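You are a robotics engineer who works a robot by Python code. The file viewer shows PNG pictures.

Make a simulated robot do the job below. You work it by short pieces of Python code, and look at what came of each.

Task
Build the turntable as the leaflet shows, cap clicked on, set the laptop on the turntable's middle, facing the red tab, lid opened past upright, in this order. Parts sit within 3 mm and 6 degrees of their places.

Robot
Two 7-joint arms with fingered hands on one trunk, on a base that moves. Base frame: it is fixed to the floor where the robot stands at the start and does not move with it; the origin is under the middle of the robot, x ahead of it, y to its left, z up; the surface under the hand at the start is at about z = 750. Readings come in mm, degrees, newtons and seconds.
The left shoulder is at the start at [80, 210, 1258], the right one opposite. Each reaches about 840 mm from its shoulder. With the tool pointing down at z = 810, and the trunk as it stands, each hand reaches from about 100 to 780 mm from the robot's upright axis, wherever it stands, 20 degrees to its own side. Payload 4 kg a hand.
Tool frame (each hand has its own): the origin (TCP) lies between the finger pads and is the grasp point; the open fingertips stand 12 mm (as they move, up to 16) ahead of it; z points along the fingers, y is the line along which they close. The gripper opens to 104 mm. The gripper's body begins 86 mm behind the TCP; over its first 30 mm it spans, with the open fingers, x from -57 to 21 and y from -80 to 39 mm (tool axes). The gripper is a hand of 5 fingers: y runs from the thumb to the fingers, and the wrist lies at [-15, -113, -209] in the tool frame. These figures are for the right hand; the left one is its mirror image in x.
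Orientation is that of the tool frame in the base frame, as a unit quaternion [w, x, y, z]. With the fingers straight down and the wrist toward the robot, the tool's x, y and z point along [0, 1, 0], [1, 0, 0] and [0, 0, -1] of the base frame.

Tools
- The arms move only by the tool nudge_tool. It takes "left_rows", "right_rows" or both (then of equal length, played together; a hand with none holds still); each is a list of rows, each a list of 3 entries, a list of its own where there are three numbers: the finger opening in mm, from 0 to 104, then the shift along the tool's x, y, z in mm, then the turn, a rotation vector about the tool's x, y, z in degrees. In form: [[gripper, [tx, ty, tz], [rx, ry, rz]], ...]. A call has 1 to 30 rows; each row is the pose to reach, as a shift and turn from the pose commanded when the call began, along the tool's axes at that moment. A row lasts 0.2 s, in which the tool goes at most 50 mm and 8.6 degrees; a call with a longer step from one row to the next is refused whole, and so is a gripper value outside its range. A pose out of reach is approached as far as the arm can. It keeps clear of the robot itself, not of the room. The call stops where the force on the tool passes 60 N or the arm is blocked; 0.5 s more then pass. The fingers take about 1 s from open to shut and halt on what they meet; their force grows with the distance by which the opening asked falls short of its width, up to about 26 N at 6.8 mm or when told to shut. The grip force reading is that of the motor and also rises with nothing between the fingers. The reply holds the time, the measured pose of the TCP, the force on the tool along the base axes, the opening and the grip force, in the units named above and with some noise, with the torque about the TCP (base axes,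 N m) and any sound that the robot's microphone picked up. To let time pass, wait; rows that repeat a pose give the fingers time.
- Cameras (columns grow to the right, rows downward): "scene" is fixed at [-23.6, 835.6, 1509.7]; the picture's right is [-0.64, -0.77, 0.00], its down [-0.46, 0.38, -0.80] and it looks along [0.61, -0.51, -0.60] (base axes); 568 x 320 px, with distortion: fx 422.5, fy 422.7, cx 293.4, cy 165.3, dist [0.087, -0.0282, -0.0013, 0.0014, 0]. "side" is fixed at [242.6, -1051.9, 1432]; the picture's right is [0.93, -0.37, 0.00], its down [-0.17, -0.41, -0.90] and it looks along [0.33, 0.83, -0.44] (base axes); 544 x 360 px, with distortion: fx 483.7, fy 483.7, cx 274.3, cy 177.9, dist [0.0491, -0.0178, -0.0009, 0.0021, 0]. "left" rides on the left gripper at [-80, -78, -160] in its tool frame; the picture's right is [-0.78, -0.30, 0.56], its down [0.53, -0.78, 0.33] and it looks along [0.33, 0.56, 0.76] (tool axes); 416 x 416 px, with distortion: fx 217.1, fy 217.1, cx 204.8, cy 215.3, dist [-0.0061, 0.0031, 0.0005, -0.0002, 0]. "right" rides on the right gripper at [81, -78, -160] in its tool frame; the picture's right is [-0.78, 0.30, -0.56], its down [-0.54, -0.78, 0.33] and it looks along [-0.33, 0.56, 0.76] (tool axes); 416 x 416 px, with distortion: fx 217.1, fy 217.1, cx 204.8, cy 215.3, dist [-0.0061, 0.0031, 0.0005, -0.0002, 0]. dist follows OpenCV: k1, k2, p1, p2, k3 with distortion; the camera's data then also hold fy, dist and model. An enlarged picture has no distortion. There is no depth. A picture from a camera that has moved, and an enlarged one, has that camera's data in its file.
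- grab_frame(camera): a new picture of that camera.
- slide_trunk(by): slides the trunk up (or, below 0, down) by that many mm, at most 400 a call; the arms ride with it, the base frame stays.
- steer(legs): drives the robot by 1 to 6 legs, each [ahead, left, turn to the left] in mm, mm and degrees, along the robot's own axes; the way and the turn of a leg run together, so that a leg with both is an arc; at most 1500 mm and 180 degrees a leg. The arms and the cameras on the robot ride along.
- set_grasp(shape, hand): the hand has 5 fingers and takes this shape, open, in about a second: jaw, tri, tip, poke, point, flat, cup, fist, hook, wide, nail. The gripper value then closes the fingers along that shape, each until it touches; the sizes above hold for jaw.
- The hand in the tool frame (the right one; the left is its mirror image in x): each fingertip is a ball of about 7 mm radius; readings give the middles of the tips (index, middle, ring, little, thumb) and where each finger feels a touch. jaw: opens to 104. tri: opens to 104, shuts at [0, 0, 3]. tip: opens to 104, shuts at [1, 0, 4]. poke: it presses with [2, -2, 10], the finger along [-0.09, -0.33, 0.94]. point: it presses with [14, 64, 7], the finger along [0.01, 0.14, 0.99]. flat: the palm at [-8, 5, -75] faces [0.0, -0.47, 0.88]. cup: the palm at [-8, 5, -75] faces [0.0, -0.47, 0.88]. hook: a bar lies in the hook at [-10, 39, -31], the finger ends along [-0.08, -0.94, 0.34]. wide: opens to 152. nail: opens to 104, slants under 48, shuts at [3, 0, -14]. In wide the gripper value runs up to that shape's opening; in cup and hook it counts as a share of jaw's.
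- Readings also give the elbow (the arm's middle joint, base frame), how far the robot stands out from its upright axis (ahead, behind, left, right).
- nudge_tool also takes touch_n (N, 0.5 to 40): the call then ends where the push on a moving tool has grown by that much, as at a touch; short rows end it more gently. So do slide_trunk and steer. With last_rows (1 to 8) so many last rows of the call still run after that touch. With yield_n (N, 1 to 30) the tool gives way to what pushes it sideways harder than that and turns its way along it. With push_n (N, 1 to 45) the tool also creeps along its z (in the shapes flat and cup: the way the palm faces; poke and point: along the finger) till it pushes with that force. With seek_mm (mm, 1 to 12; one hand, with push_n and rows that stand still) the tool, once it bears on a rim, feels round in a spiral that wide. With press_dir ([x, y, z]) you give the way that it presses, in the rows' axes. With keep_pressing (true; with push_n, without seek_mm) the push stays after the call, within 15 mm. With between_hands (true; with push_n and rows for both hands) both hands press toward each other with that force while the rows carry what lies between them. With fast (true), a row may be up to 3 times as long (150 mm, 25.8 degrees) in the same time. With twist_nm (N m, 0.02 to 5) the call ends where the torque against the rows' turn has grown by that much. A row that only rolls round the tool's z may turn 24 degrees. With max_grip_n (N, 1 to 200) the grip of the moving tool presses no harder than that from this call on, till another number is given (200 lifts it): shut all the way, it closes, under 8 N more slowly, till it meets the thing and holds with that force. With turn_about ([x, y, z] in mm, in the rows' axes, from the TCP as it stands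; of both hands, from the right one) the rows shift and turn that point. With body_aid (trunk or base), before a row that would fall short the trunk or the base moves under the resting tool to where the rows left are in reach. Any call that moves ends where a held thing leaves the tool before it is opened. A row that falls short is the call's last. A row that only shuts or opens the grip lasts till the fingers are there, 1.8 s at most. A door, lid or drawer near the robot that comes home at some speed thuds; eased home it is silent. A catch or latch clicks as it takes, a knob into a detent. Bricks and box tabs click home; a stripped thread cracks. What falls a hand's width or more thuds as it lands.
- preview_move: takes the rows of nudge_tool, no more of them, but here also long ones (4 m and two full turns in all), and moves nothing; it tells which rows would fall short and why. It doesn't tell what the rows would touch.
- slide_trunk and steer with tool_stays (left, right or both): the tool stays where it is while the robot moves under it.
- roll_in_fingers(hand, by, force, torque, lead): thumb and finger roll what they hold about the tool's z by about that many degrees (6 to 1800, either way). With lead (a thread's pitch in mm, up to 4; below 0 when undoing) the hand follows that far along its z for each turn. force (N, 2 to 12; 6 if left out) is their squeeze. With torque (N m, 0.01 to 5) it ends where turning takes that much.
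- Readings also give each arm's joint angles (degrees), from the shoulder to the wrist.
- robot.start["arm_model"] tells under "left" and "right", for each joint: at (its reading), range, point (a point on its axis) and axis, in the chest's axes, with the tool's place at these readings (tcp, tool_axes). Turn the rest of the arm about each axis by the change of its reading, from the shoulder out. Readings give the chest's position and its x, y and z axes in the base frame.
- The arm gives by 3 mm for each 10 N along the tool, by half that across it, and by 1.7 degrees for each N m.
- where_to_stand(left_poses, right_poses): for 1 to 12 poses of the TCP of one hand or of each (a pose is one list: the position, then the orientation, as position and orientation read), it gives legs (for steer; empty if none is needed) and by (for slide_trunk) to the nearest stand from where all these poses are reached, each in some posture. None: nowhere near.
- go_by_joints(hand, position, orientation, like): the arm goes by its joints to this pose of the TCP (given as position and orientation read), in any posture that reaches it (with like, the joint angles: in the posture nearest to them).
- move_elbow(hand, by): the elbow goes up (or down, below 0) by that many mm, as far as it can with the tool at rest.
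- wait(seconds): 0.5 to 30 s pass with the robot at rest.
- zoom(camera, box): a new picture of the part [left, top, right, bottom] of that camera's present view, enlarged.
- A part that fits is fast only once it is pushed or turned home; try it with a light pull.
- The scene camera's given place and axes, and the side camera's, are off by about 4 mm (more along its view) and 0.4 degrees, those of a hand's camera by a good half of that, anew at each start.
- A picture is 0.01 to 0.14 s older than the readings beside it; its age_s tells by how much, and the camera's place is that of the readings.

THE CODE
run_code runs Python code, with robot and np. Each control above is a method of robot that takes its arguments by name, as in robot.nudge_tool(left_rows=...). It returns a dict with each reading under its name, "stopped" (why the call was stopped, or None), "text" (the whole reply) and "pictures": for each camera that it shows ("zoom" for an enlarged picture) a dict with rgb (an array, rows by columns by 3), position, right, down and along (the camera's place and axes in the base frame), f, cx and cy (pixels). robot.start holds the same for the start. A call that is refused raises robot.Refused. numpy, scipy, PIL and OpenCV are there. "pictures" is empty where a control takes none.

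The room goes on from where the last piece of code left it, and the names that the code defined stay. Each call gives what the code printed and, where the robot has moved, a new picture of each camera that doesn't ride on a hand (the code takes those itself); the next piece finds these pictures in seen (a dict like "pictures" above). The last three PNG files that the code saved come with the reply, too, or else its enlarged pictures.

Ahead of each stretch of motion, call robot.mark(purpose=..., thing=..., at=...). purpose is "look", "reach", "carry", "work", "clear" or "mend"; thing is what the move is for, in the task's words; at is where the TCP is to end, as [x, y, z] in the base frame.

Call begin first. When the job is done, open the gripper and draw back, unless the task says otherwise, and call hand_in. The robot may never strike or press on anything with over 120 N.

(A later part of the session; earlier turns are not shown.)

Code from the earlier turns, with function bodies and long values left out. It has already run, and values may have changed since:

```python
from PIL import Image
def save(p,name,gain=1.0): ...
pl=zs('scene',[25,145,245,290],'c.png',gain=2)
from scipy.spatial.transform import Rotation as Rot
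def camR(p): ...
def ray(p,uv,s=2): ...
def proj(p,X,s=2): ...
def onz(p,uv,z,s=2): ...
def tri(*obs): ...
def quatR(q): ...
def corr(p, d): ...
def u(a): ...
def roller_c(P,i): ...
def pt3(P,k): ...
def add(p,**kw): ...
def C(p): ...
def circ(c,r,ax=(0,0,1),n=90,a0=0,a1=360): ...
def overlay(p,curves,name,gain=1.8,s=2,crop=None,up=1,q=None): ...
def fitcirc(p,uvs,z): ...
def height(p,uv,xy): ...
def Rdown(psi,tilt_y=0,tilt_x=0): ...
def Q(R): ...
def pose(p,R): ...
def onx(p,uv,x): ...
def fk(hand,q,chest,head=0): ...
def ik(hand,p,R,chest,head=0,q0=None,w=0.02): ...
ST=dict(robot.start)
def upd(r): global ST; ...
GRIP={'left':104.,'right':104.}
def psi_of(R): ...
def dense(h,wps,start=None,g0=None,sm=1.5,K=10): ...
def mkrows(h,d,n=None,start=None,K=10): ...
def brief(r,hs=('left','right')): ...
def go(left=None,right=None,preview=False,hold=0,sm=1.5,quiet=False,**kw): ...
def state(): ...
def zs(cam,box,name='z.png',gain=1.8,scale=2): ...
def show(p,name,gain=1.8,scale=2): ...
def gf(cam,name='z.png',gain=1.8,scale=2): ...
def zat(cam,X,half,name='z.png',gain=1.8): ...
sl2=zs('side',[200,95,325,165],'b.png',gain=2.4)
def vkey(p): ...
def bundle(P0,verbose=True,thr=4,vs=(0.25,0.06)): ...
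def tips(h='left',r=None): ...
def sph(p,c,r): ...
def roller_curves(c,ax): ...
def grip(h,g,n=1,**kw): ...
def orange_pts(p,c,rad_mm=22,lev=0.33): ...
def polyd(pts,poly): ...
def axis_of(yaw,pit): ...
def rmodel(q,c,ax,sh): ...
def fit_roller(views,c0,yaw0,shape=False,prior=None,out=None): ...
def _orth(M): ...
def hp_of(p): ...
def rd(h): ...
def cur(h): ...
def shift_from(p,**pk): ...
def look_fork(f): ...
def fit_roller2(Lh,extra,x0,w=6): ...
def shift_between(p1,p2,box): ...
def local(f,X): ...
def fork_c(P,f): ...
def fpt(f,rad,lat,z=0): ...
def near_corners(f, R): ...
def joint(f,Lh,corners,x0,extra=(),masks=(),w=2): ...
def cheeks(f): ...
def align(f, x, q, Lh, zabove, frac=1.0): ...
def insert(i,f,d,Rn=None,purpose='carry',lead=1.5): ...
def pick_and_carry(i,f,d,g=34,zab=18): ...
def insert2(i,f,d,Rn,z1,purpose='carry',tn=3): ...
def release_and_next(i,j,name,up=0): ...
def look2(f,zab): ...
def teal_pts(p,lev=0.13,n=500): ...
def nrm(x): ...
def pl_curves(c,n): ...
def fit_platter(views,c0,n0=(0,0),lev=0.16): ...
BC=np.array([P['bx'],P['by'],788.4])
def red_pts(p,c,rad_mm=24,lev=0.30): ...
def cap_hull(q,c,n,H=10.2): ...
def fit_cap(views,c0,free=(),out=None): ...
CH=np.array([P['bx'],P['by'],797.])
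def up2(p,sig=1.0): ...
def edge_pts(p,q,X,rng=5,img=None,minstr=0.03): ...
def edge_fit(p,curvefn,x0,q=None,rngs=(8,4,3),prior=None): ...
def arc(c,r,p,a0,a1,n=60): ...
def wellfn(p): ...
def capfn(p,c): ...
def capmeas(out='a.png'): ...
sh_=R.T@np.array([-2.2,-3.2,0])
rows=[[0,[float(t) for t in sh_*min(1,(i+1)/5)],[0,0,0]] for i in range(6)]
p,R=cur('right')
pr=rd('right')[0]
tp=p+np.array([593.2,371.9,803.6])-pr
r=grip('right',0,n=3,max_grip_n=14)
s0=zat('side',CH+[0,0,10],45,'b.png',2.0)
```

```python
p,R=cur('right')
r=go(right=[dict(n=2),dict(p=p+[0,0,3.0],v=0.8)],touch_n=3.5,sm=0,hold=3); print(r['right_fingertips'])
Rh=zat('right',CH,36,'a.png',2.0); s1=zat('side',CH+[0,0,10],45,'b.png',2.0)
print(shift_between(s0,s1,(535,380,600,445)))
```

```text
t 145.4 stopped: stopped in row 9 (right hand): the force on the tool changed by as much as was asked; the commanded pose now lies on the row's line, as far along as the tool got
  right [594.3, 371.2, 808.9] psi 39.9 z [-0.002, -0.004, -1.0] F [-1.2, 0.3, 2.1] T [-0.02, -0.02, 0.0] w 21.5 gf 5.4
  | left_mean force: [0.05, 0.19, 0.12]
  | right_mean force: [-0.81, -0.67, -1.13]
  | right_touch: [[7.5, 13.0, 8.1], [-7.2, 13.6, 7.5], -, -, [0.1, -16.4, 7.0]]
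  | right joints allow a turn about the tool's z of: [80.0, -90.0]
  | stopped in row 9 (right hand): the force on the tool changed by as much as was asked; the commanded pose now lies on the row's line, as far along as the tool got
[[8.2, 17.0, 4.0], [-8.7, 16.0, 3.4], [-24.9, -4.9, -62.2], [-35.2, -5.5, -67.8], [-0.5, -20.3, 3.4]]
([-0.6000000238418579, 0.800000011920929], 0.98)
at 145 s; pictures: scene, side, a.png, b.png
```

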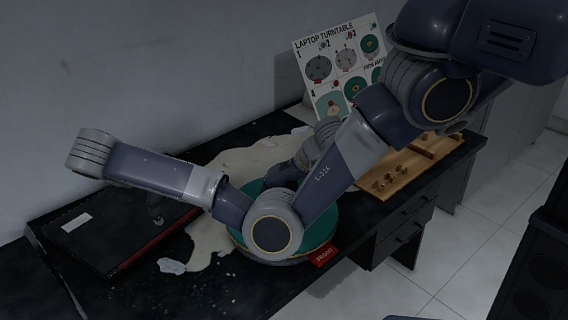

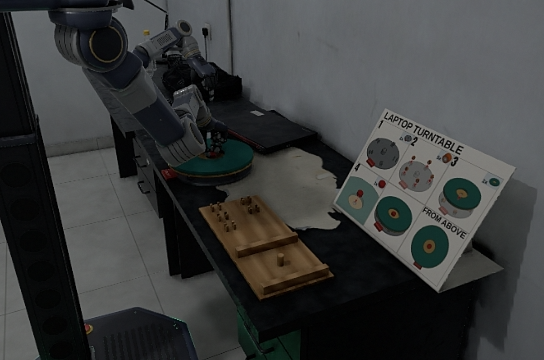

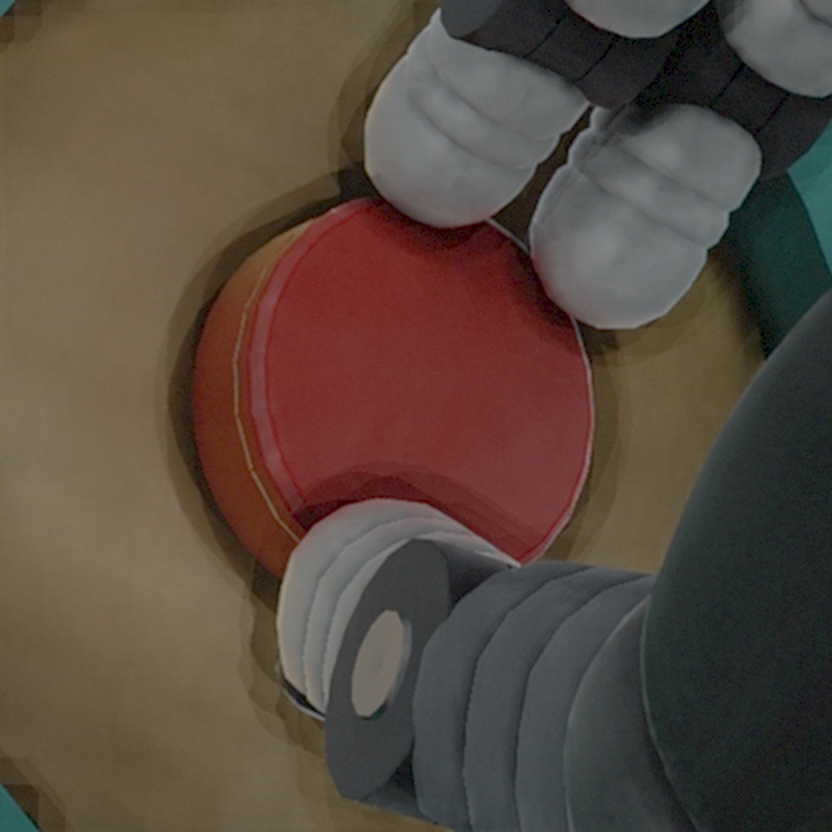

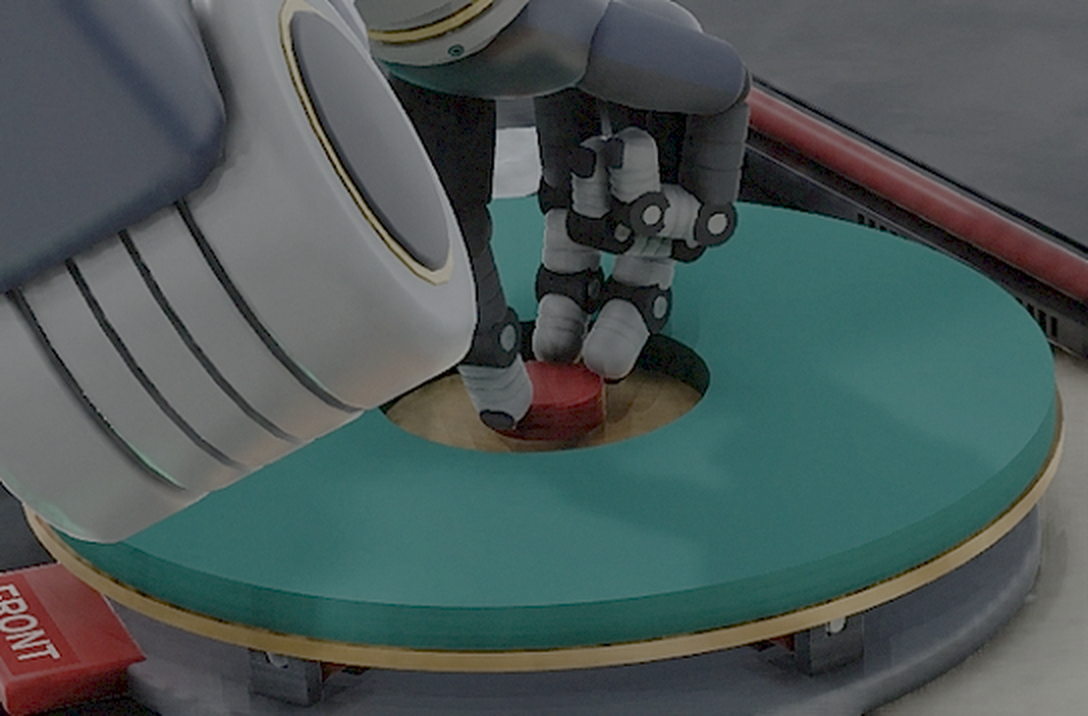

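```python
pts={'FR':((697,36),(1023,378)),'HR':((958,162),(581,517)),'HL':((432,563),(88,259)),'st1':((349,293),(558,221)),'st2':((379,317),(508,235)),'st3':((276,383),(433,200)),'st4':((244,359),(484,186))}
for k,(a_,b_) in pts.items(): print(k,tri((C(pl),a_),(C(sl2),b_)))
Lf=gf('left','a.png',2.4)
c1_=zs('scene',[30,215,125,288],'b.png',2.6)
c2_=zs('side',[240,110,330,170],'c.png',2.6)
```

```text
FR (array([1027.8,  466.1,  775.8]), array([1.2, 1.2]))
HR (array([799.3, 402. , 773.5]), array([0.1, 0.1]))
HL (array([696.5, 769.3, 775.6]), array([0.1, 0.1]))
st1 (array([917.1, 735.3, 776.4]), array([0.2, 0.2]))
st2 (array([889. , 728.7, 774.8]), array([0.3, 0.3]))
st3 (array([873. , 789.7, 774.9]), array([0.4, 0.4]))
st4 (array([902. , 797.5, 775.8]), array([0.4, 0.4]))
at 145 s; pictures: a.png, b.png, c.png
```

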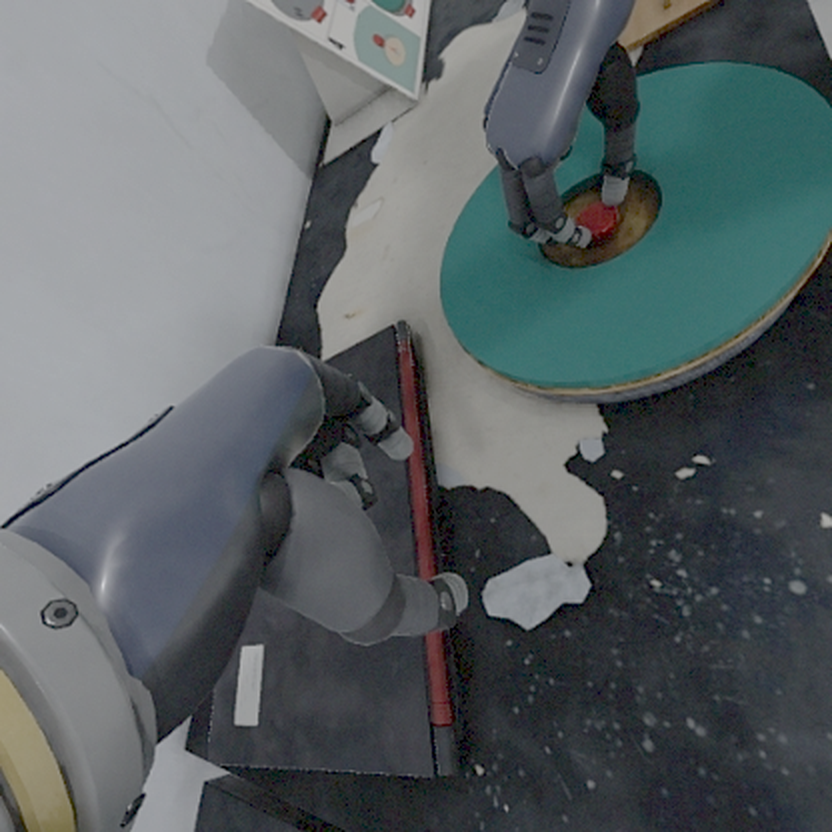

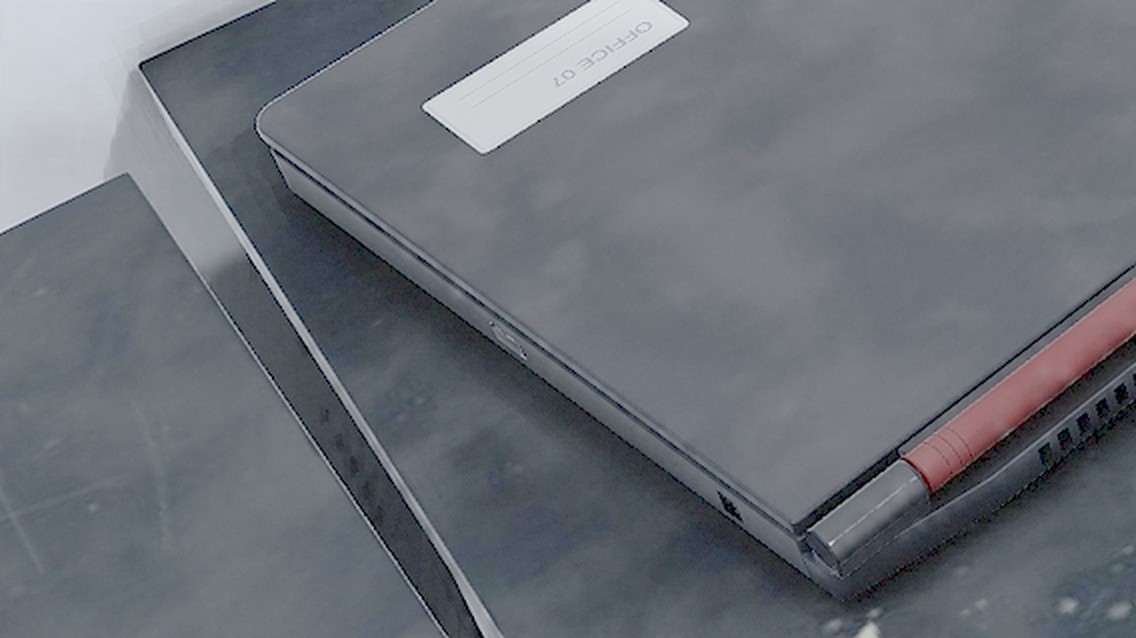

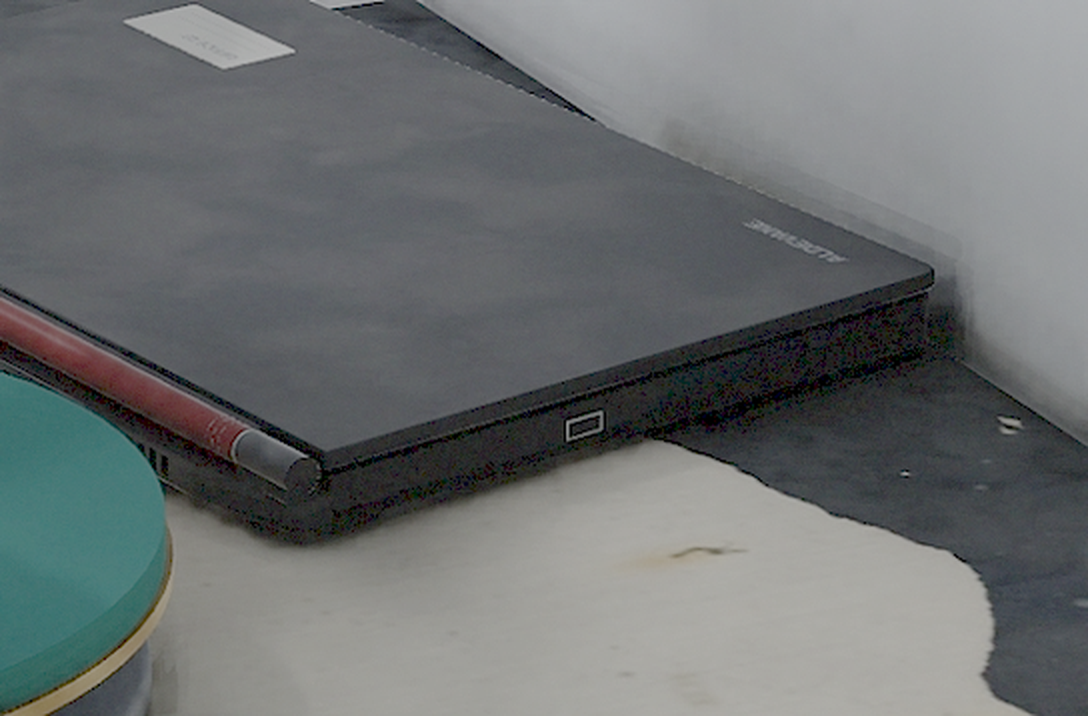

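```python
def zavg(cam,box,name,gain=2.6,n=8,mul=1.0):
    ps=[zs(cam,box,None) for i in range(n)]; p=ps[0]; acc=np.mean([q['rgb'].astype(float) for q in ps],0)
    a=np.clip(255*(acc*mul/255.)**(1/gain),0,255).astype(np.uint8); im=Image.fromarray(a); im.resize((im.width*2,im.height*2),Image.LANCZOS).save(name); p['rgb']=np.round(acc).astype(np.uint8); return p
c2_=zavg('side',[240,110,330,170],'a.png',2.2,mul=4)
c1_=zavg('scene',[30,215,125,288],'b.png',2.2,mul=2.5)
c3_=zavg('scene',[150,145,245,205],'c.png',2.2,mul=2.5)
```

```text
at 145 s; pictures: a.png, b.png, c.png
```

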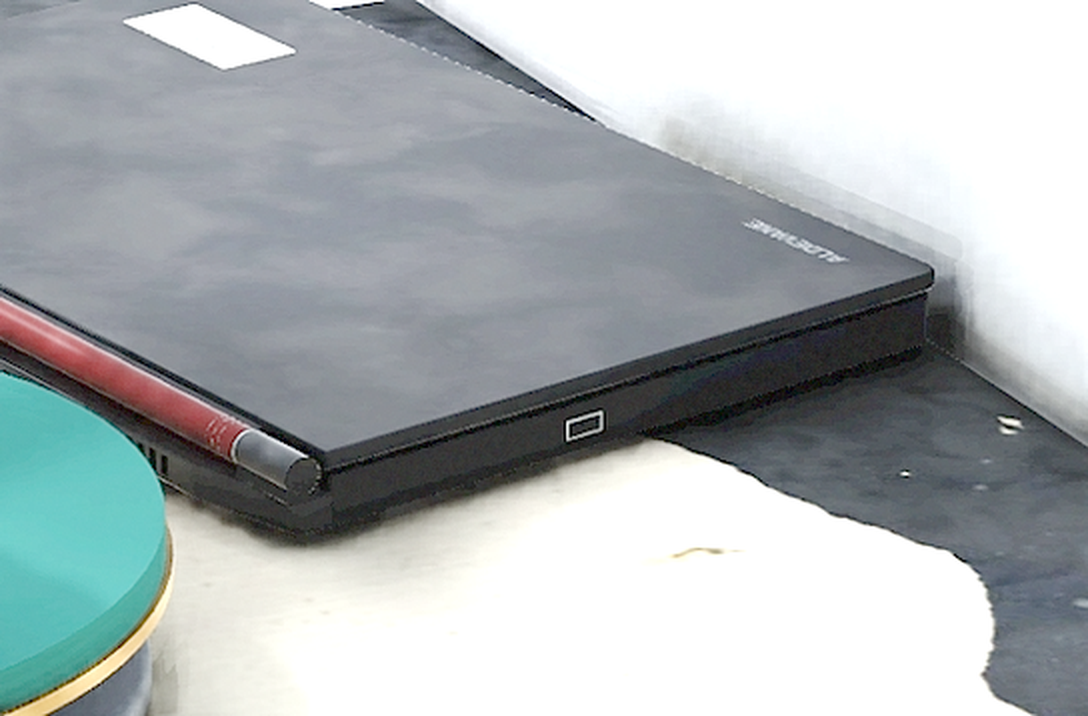

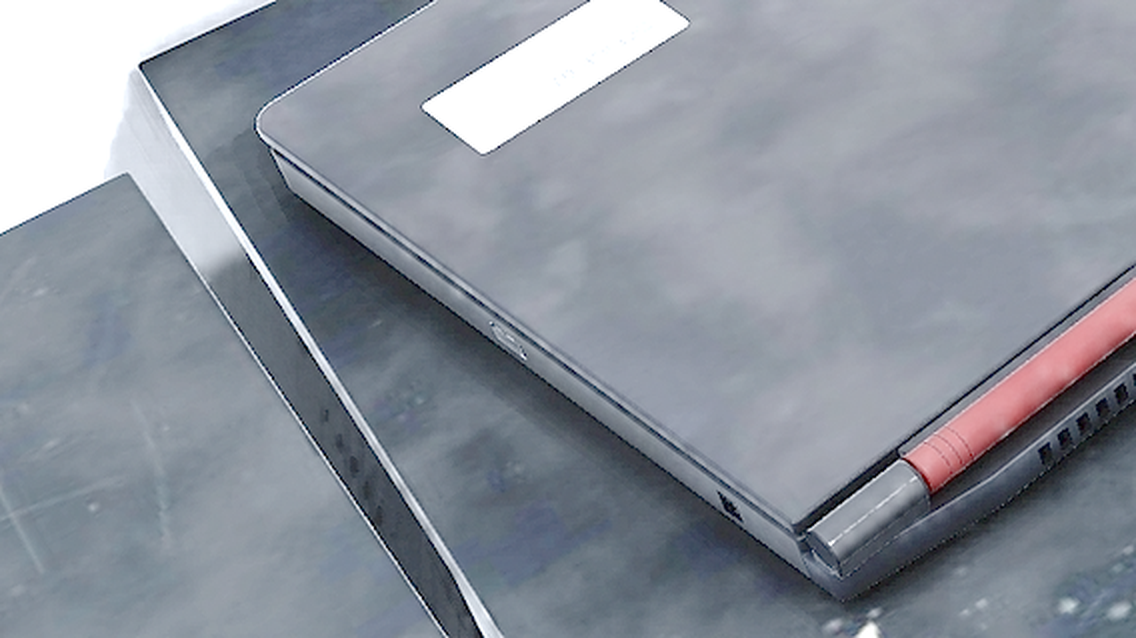

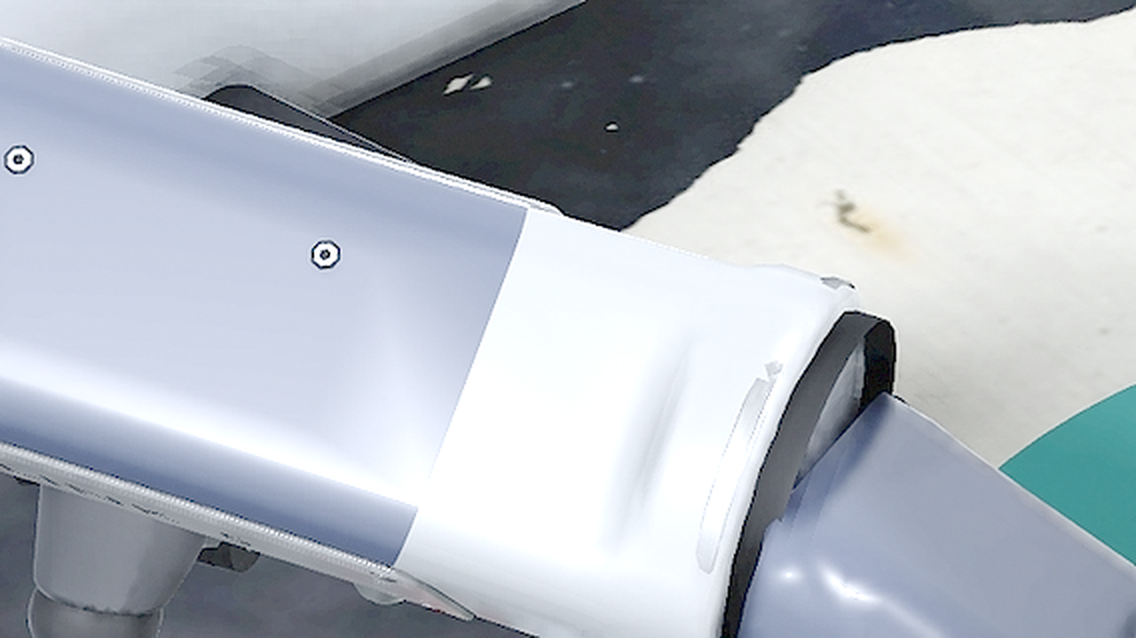

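```python
Z=775.3
LA=15.6; O=np.array([862,617,0.])   # a: towards the laptop's front, b: to the left
def loc(X): v=X-O; return np.round([v@u(LA),v@u(LA+90),X[2]],1)
print('scene front',[loc(onz(C(pl),t,Z)) for t in[(175,351),(440,187),(686,37)]],[loc(onz(C(c1_),t,Z)) for t in[(270,103),(435,0)]])
print('scene left',[loc(onz(C(c1_),t,Z)) for t in[(268,137),(530,328),(793,522)]])
print('scene right',[loc(onz(C(pl),t,Z)) for t in[(706,38),(830,98),(957,160)]])
print('scene hinge',[loc(onz(C(c1_),t,Z)) for t in[(797,521),(1135,264)]],loc(onz(C(pl),(957,162),Z)))
print('side front',[loc(onz(C(c2_),t,Z)) for t in[(320,7),(600,122),(928,264)]])
print('side right',[loc(onz(C(c2_),t,Z)) for t in[(325,453),(630,364),(925,274)]])
print('side hinge',[loc(onz(C(c2_),t,Z)) for t in[(0,286),(322,452)]])
def onplane(p,uv,n,d0):
    o,d=ray(C(p),uv); return o+d*(d0-(o-O)@n)/(d@n)
for t in[(325,455),(328,470),(331,528),(301,476),(283,478),(301,457),(310,537),(925,275),(929,289),(925,296),(924,348),(935,275),(585,427),(630,440)]: print(t,loc(onplane(c2_,t,u(LA+90),-190.5)))
print('wall',onz(C(c2_),(1087,449),747.6),onz(C(c2_),(430,0),747.6),onz(C(c1_),(141,65),747.6),'table left edge',onz(C(c1_),(141,65),747.6),onz(C(c1_),(500,630),747.6), 'neighbour',onz(C(c1_),(128,174),747.6))
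```

```text
scene front [array([124.1, 181.2, 775.3]), array([124.6,  10. , 775.3]), array([ 123.2, -184.4,  775.3])] [array([122.8, 185.6, 775.3]), array([123.2, 136. , 775.3])]
scene left [array([110.8, 193.1, 775.3]), array([ -9.9, 192.7, 775.3]), array([-119.3,  192.7,  775.3])]
scene right [array([ 111.1, -191.3,  775.3]), array([  -7. , -190.7,  775.3]), array([-118.2, -189.6,  775.3])]
scene hinge [array([-119.9,  192. ,  775.3]), array([-120.7,   89.2,  775.3])] [-119.5 -188.1  775.3]
side front [array([121.6, 133.6, 775.3]), array([124.1, -19.9, 775.3]), array([ 122.5, -185.1,  775.3])]
side right [array([-119.2, -191.2,  775.3]), array([  -5.1, -192.3,  775.3]), array([ 115.9, -191. ,  775.3])]
side hinge [array([-119.6,  -22.4,  775.3]), array([-119.5, -190. ,  775.3])]
(325, 455) [-118.8 -190.5  774.3]
(328, 470) [-117.7 -190.5  769.3]
(331, 528) [-116.8 -190.5  750.6]
(301, 476) [-127.5 -190.5  770. ]
(283, 478) [-134.  -190.5  771. ]
(301, 457) [-127.5 -190.5  775.9]
(310, 537) [-124.5 -190.5  749.8]
(925, 275) [ 116.3 -190.5  774.7]
(929, 289) [ 118.3 -190.5  769.5]
(925, 296) [ 116.7 -190.5  767.6]
(924, 348) [ 117.2 -190.5  749.9]
(935, 275) [ 120.6 -190.5  773.7]
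(585, 427) [ -20.8 -190.5  758.2]
(630, 440) [  -3.  -190.5  749.3]
wall [1037.9  377.8  747.6] [1013.4  847.6  747.6] [1006.5  852.9  747.6] table left edge [1006.5  852.9  747.6] [735.4 835.8 747.6] neighbour [961.9 866.9 747.6]
at 145 s; pictures: none, as the robot has not moved
```

```python
def lw(a,b,z,O_=None,ang=None):
    O_=O if O_ is None else O_; ang=LA if ang is None else ang
    return O_+u(ang)*a+u(ang+90)*b+[0,0,z]
TH=28
def side_pose(h,gap,z,a=-5,ang=None,O_=None):
    s=1 if h=='left' else -1; ang_=LA if ang is None else ang
    R=Rdown(ang_,-s*TH); b=1+s*(192+7.5+gap)
    return lw(a,b,z,O_,ang)-R@[0,0,5.0],R
for dist,tz in((620,0),(600,0),(640,-50)):
    B=lw(-dist,0,0); ch_=B+u(LA)*5+[0,0,1258+tz]; print(dist,tz,B)
    for h in('left','right'):
        for a_,z_ in((-5,759),(-75,830)):
            p_,R_=side_pose(h,0,z_,a_); q,e,el=ik(h,p_,R_,ch_,LA,ST[h+'_joint angles']); print('  ',h,p_,q,round(e,1),el)
print(ST['left_joint angles'],ST['right_joint angles'])
r=robot.where_to_stand(left_poses=[pose(*side_pose('left',0,759))],right_poses=[pose(*side_pose('right',0,759))]); print(r['text'])
```

```text
620 0 [264.8 450.3   0. ]
   left [802.6 811.  763.4] [ 25.   31.7 -23.   46.1  51.6 -45.9 -18.9] 0.0 [390.8 772.8 993.7]
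   left [735.2 792.2 834.4] [ 38.   18.4 -28.5  78.2  41.2 -62.1  -7.6] 0.0 [326.7 742.9 968.2]
   right [911.2 422.2 763.4] [ 23.8  31.3 -21.   46.4  50.3 -46.2 -18.9] 0.0 [538.5 243.  992.5]
   right [843.8 403.4 834.4] [ 29.1  17.1 -16.9  78.5  38.5 -63.8  -9.6] 0.0 [467.8 248.  966. ]
600 0 [284.1 455.6   0. ]
   left [802.6 811.  763.4] [ 28.   27.5 -24.4  52.3  49.7 -47.6 -17.7] 0.0 [390.2 770.2 984.1]
   left [735.2 792.2 834.4] [ 41.6  14.7 -30.   82.5  40.4 -63.6  -8.6] 0.0 [331.2 735.3 963.9]
   right [911.2 422.2 763.4] [ 26.1  27.  -21.3  52.6  48.2 -48.1 -17.9] 0.0 [536.5 246.4 982.7]
   right [843.8 403.4 834.4] [ 28.7  13.3 -14.2  82.8  37.6 -65.5 -11. ] 0.0 [468.  259.2 961.9]
640 -50 [245.6 444.9   0. ]
   left [802.6 811.  763.4] [ 24.4  35.1 -22.4  50.7  47.5 -51.6 -11.6] 0.0 [384.6 776.1 952.7]
   left [735.2 792.2 834.4] [ 34.5  24.2 -26.1  80.7  40.1 -67.9  -1.2] 0.0 [330.4 756.5 927.5]
   right [911.2 422.2 763.4] [ 23.8  34.9 -21.9  51.   46.9 -51.7 -11.2] 0.0 [535.5 234.8 951.9]
   right [843.8 403.4 834.4] [ 29.1  23.2 -18.8  80.9  37.9 -69.2  -2.7] 0.0 [478.2 234.8 925.2]
[62.3, 48.7, -28.3, 58.0, 59.7, -104.6, -88.7] [-25.7, 36.0, -52.6, 64.8, 5.8, -57.9, 38.2]
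legs: [[150.0, 150.0, 0.0]]
by: -200.0
at 145 s; pictures: scene, side
```

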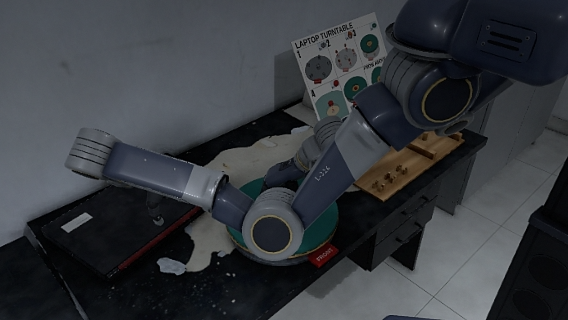

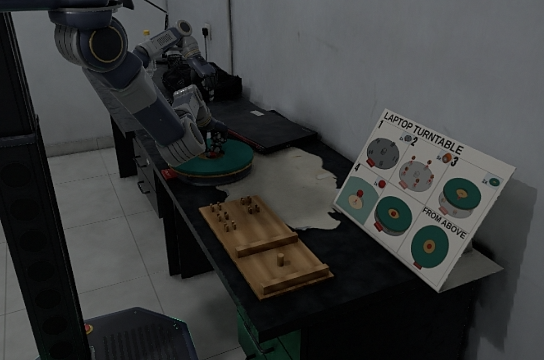

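```python
S2=np.r_[lw(-610,0,0)[:2],LA]
def H2(s):
    M=np.eye(4); M[:3,:3]=Rot.from_euler('z',s[2],degrees=True).as_matrix(); M[:2,3]=s[:2]; return M
def leg_to(goal):
    s=np.array(ST['robot x, y, heading']); th=(goal[2]-s[2]+180)%360-180
    d=Rot.from_euler('z',-s[2]-th/2,degrees=True).as_matrix()[:2,:2]@(np.array(goal[:2])-s[:2]); k=np.sinc(np.radians(th)/2/np.pi)
    return [float(d[0]/k),float(d[1]/k),float(th)]
M=H2(np.array(ST['robot x, y, heading']))@np.linalg.inv(H2(S2))
pre={}
for h in('left','right'):
    p_,R_=side_pose(h,22,880,-135); pre[h]=(M[:3,:3]@p_+M[:3,3],M[:3,:3]@R_); print(h,pre[h][0])
print(leg_to(S2))
p,R=cur('right')
robot.mark(purpose='clear',thing='cap',at=[float(t) for t in p+[0,0,40]])
go(right=[dict(g=46,n=1),dict(n=1)],sm=0,max_grip_n=200)
GRIP['right']=46
wl=[dict(n=3),dict(p=pre['left'][0],R=pre['left'][1],g=104)]; wr=[dict(p=p+[0,0,45],v=20),dict(p=pre['right'][0],R=pre['right'][1],g=104)]
r=go(left=wl,right=wr,preview=True)
if 'every row is in reach' in r['text']:
    robot.mark(purpose='reach',thing='laptop',at=[float(t) for t in side_pose('right',0,759)[0]])
    r=go(left=wl,right=wr)
    r=upd(robot.set_grasp(shape='tip',hand='right')); print(r['left_fingertips'],r['right_fingertips'],r['left_elbow'],r['right_elbow'])
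    sh,_=None,None
    s_=zat('side',BC,50,'a.png',2.0); c_=zat('scene',BC,68,'b.png',2.0)
```

```text
left [662.8 375.8 884.4]
right [665.2 -71.9 884.4]
[127.13616149162405, 290.57399663503594, 15.300000000000011]
t 147.1 stopped: None
  right [593.9, 371.7, 806.9] psi 39.9 z [-0.002, -0.004, -1.0] F [0.1, -0.4, 0.4] T [0.02, 0.04, 0.02] w 46.7 gf 0.1
  | left_mean force: [0.16, 0.01, -0.02]
  | right_mean force: [-0.22, -0.04, 1.22]
  | right joints allow a turn about the tool's z of: [80.0, -90.0]
14 rows
every row is in reach
left fingertips at the last pose, as now bent (base frame): [[700.0, 373.0, 882.0], [660.0, 405.0, 923.0], [656.0, 423.0, 924.0], [655.0, 436.0, 924.0], [625.0, 374.0, 883.0]]
right fingertips at the last pose, as now bent (base frame): [[695.0, -62.0, 883.0], [695.0, -79.0, 875.0], [657.0, -121.0, 920.0], [657.0, -133.0, 920.0], [634.0, -71.0, 880.0]]
t 151.2 stopped: None
  left [663.8, 376.8, 884.8] psi 0.4 z [-0.003, -0.469, -0.883] F [0.0, -0.2, -0.5] T [0.02, 0.0, 0.0] w 97.8 gf 0.0
  right [663.0, -73.0, 880.8] psi 0.5 z [-0.006, 0.471, -0.882] F [-0.6, 0.8, -1.2] T [0.01, -0.02, 0.0] w 99.7 gf 0.1
  | left joints allow a turn about the tool's z of: [170.0, -90.0]
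  | right joints allow a turn about the tool's z of: [90.0, -170.0]
[[0.8, 58.7, 2.3], [9.0, -2.9, -47.1], [24.8, -7.1, -55.9], [36.4, -8.1, -61.5], [0.0, -59.2, 2.3]] [[0.0, 57.0, 3.4], [-9.1, -2.7, -46.0], [-24.4, -6.8, -55.9], [-36.1, -9.3, -62.1], [0.6, -60.1, 2.0]] [284.8, 387.2, 959.5] [289.1, -79.0, 956.7]
at 156 s; pictures: scene, side, a.png, b.png
```

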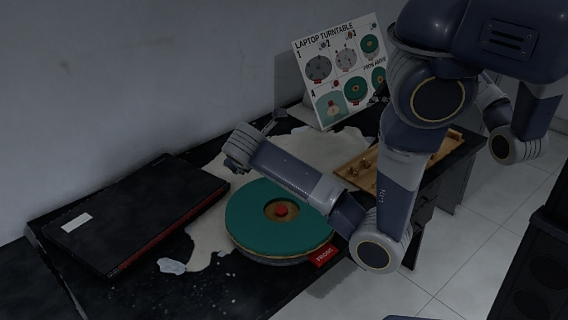

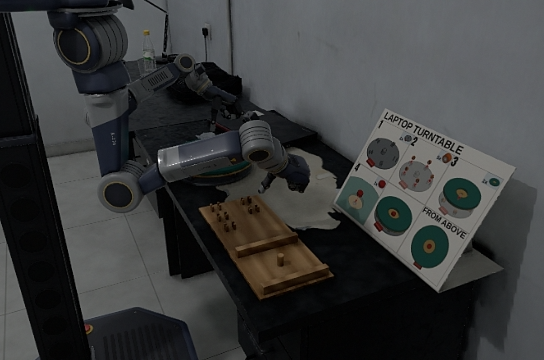

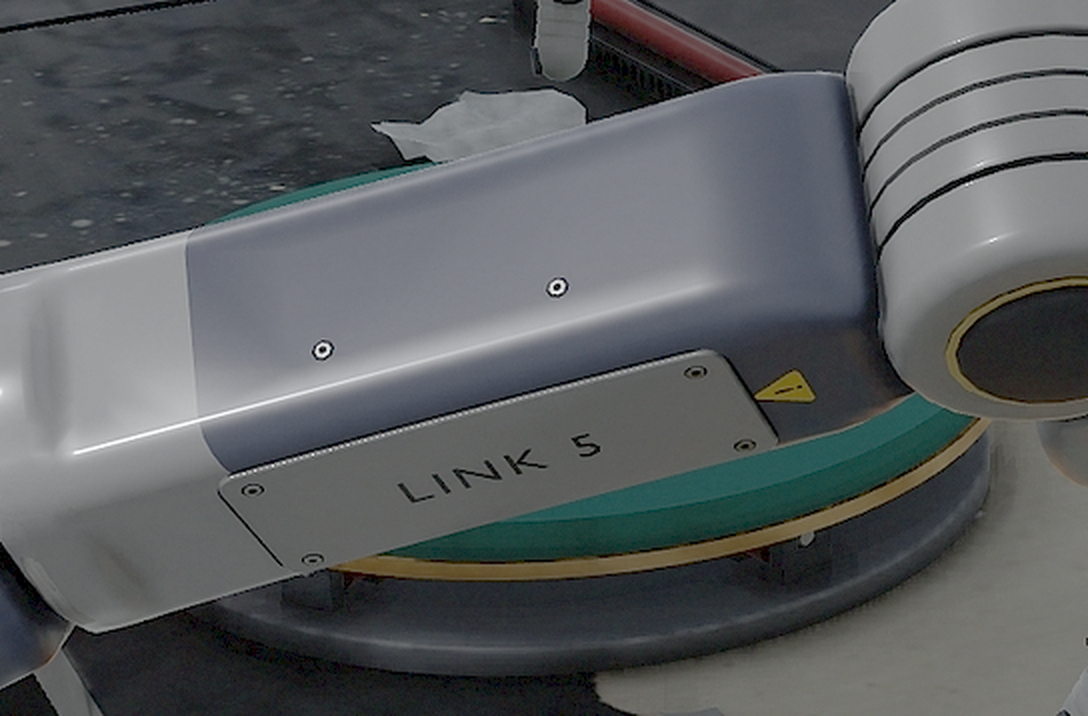

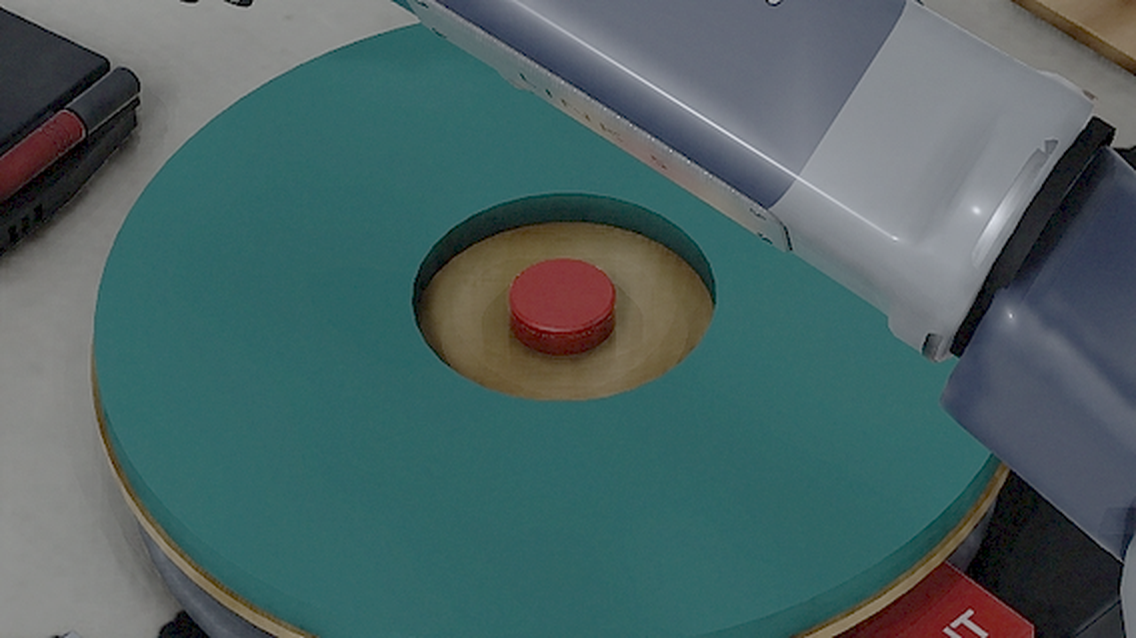

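```python
c_['cam']='scene'; w,inl=edge_fit(c_,wellfn(c_),[592,371,44.8,11.8]); print(w,inl); TT=w[:2]
r=upd(robot.steer(legs=[leg_to(S2)])); brief(r); print(r['robot x, y, heading'],S2)
for h in('left','right'): print(h,loc(cur(h)[0]))
Lf=gf('left','a.png',2.4); Rf=gf('right','b.png',2.4)
```

```text
[591.8 372.4  44.7  11.5] 0.9333333333333333
t 160.3 stopped: None
  left [672.8, 795.1, 884.8] psi 15.6 z [0.12, -0.452, -0.884] F [0.2, 0.2, -0.6] T [0.01, 0.0, 0.03] w 97.8 gf 0.1
  right [791.4, 363.6, 882.0] psi 15.9 z [-0.129, 0.45, -0.883] F [0.9, -0.3, -0.1] T [-0.01, -0.02, 0.01] w 96.8 gf 0.0
[280.5, 452.6, 15.3] [274.5 453.   15.6]
left [-134.9  223.   883.4]
right [-134.9 -225.3  882.8]
at 165 s; pictures: scene, side, a.png, b.png
```

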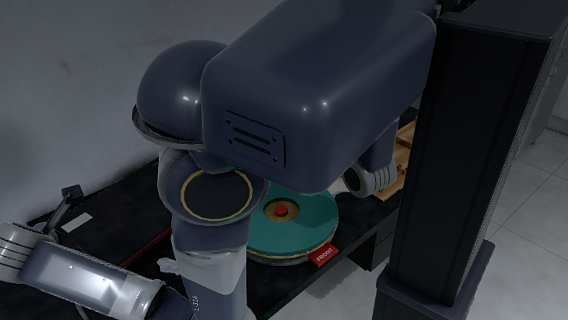

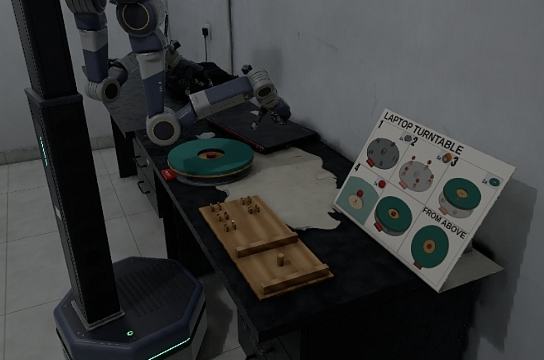

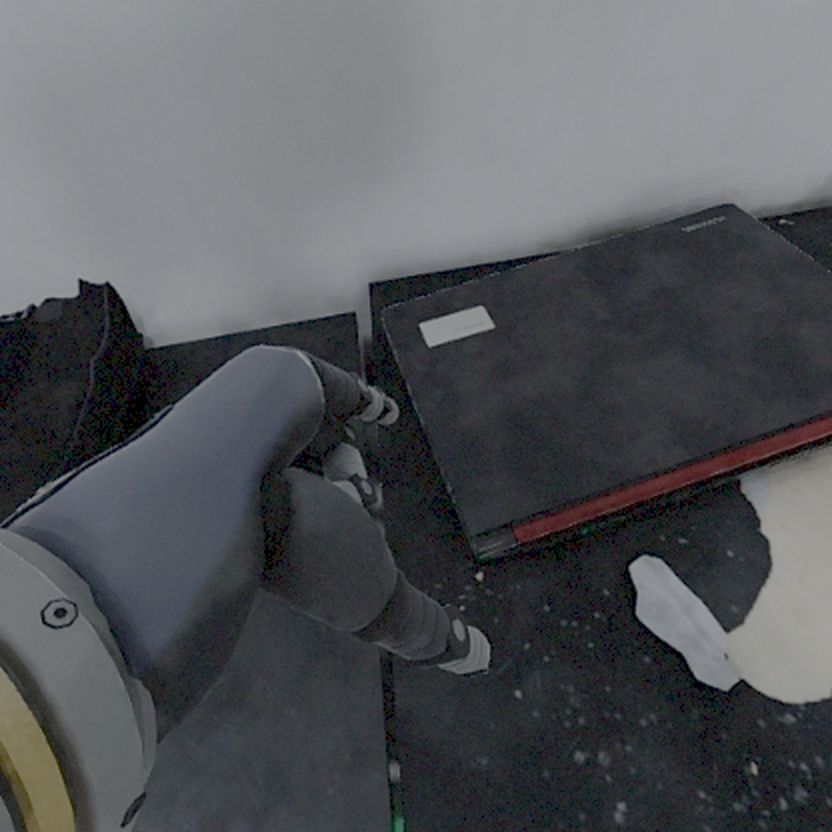

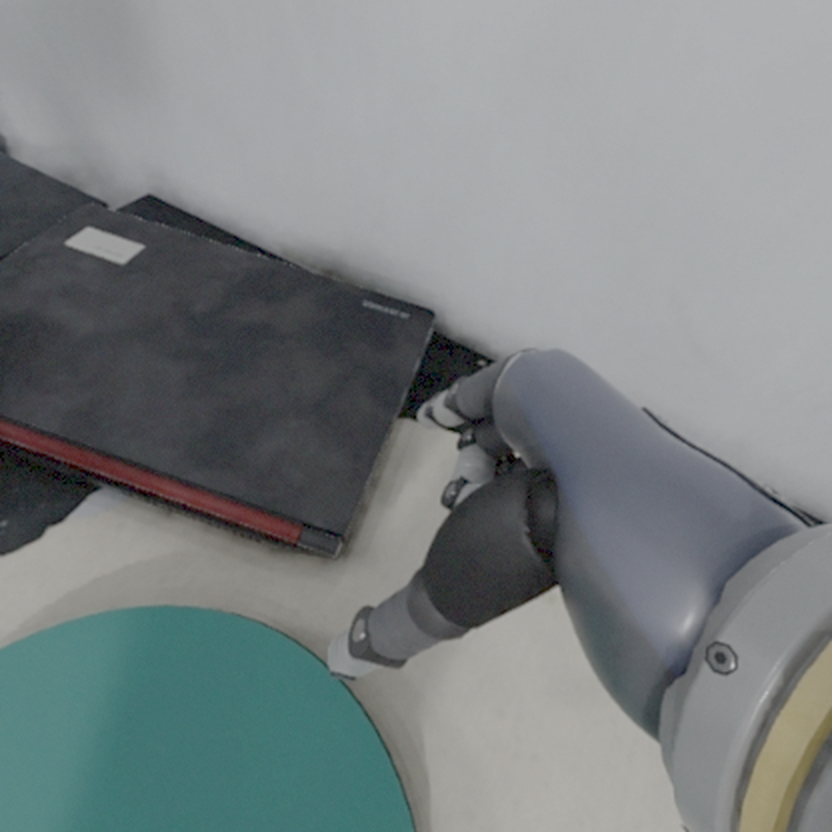

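```python
W={h:[dict(zip(('p','R'),side_pose(h,16,800)),v=35),dict(p=side_pose(h,8,763)[0],v=12)] for h in('left','right')}
r=go(preview=True,**W)
if 'every row is in reach' in r['text']:
    robot.mark(purpose='reach',thing='laptop',at=[float(t) for t in side_pose('right',0,760)[0]])
    r=go(**W)
    print(r['left_fingertips'],r['right_fingertips'],r['left_elbow'],r['right_elbow'])
    Lf=zs('left',[150,150,330,370],'a.png',2.4); Rf=zs('right',[90,150,270,370],'b.png',2.4); s_=zs('side',[240,110,330,170],'c.png',2.6)
    for h in('left','right'): print(h,loc(cur(h)[0]),loc(rd(h)[0]))
```

```text
9 rows
every row is in reach
left fingertips at the last pose, as now bent (base frame): [[857.0, 832.0, 768.0], [790.0, 846.0, 807.0], [781.0, 863.0, 807.0], [777.0, 874.0, 807.0], [744.0, 801.0, 768.0]]
right fingertips at the last pose, as now bent (base frame): [[967.0, 432.0, 765.0], [917.0, 385.0, 805.0], [919.0, 367.0, 804.0], [922.0, 354.0, 805.0], [855.0, 400.0, 766.0]]
t 173.6 stopped: None
  left [799.9, 818.0, 768.3] psi 15.4 z [0.128, -0.454, -0.882] F [0.0, -0.4, 0.4] T [0.01, -0.01, -0.01] w 97.8 gf 0.1
  right [912.7, 415.4, 767.4] psi 15.9 z [-0.131, 0.451, -0.883] F [-0.1, 0.4, -0.4] T [0.01, -0.01, -0.01] w 96.8 gf 0.0
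  | left joints allow a turn about the tool's z of: [40.0, -110.0]
  | right joints allow a turn about the tool's z of: [110.0, -40.0]
[[0.8, 58.7, 2.3], [9.0, -2.9, -47.1], [24.8, -7.1, -55.9], [36.4, -8.1, -61.5], [0.0, -59.2, 2.3]] [[0.0, 57.0, 3.4], [-9.1, -3.8, -47.1], [-24.4, -6.8, -55.9], [-36.1, -9.3, -62.1], [0.6, -60.1, 2.0]] [384.4, 777.0, 989.0] [535.6, 247.9, 984.2]
left [ -5.5 210.5 767.6] [ -5.8 210.3 768.3]
right [  -5.4 -209.1  768. ] [  -5.4 -207.8  767.4]
at 179 s; pictures: scene, side, a.png, b.png, c.png
```

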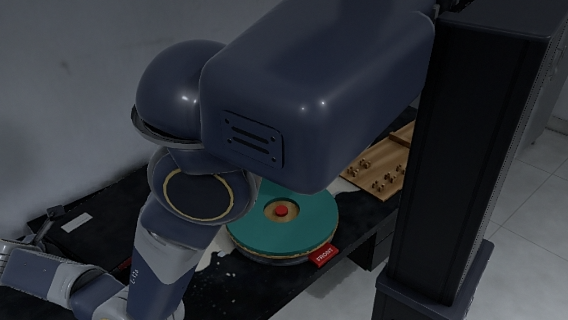

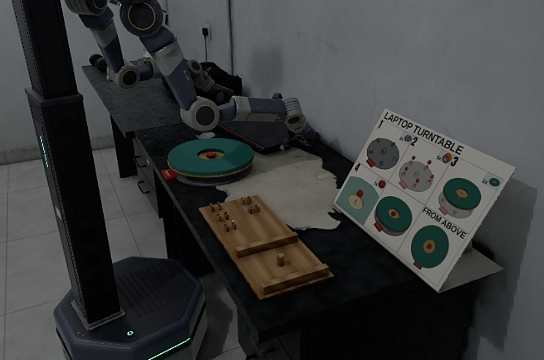

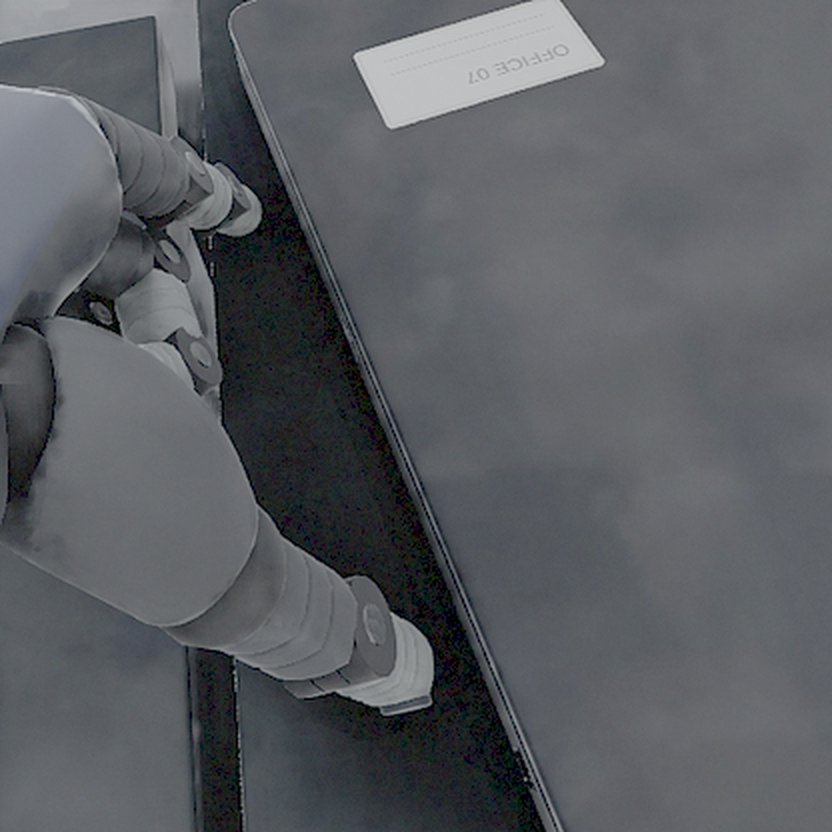

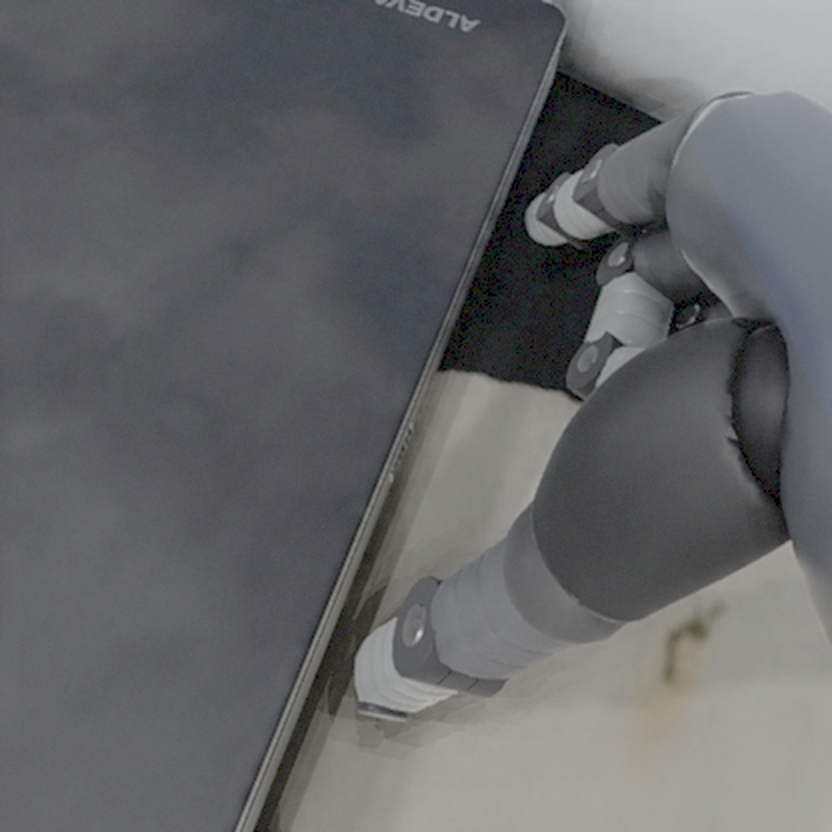

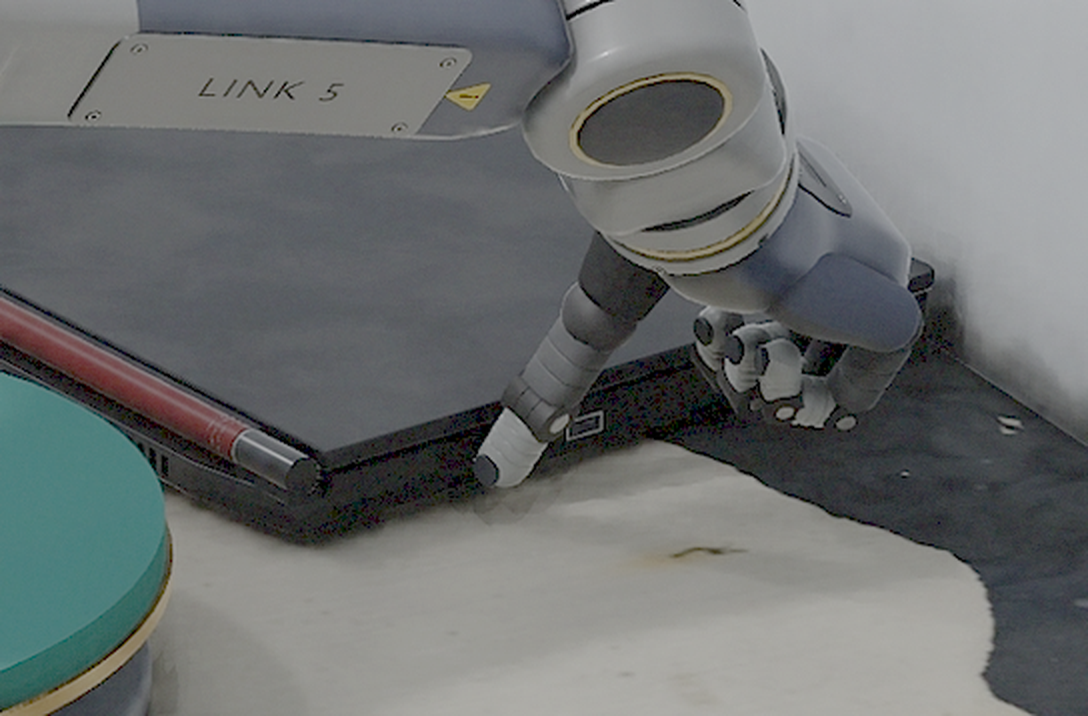

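```python
print('R thumb',[loc(t) if i==0 else t for i,t in enumerate(tri((C(Rf),(388,675)),(C(s_),(503,463))))])
for p_,lab,tipsuv,edge in((Lf,'L',[(261,212),(434,668)],[(279,162),(400,440),(505,690)]),(Rf,'R',[(526,217),(355,672)],[(505,180),(405,415),(290,690)])):
    print(lab,'tips inner',[loc(onz(C(p_),t,763)) for t in tipsuv],'edge',[loc(onz(C(p_),t,774.5)) for t in edge])
```

```text
R thumb [array([ -65.5, -205.8,  763.1]), array([0.7, 0.7])]
L tips inner [array([ 51.9, 202.8, 763. ]), array([-67.7, 202.3, 763. ])] edge [array([ 57.6, 194.2, 774.5]), array([-25.9, 192.7, 774.5]), array([-75.9, 192.4, 774.5])]
R tips inner [array([  51.2, -198.9,  763. ]), array([ -67.6, -199.1,  763. ])] edge [array([  52.3, -190.9,  774.5]), array([ -18.6, -190.2,  774.5]), array([ -74.9, -189.9,  774.5])]
at 179 s; pictures: none, as the robot has not moved
```

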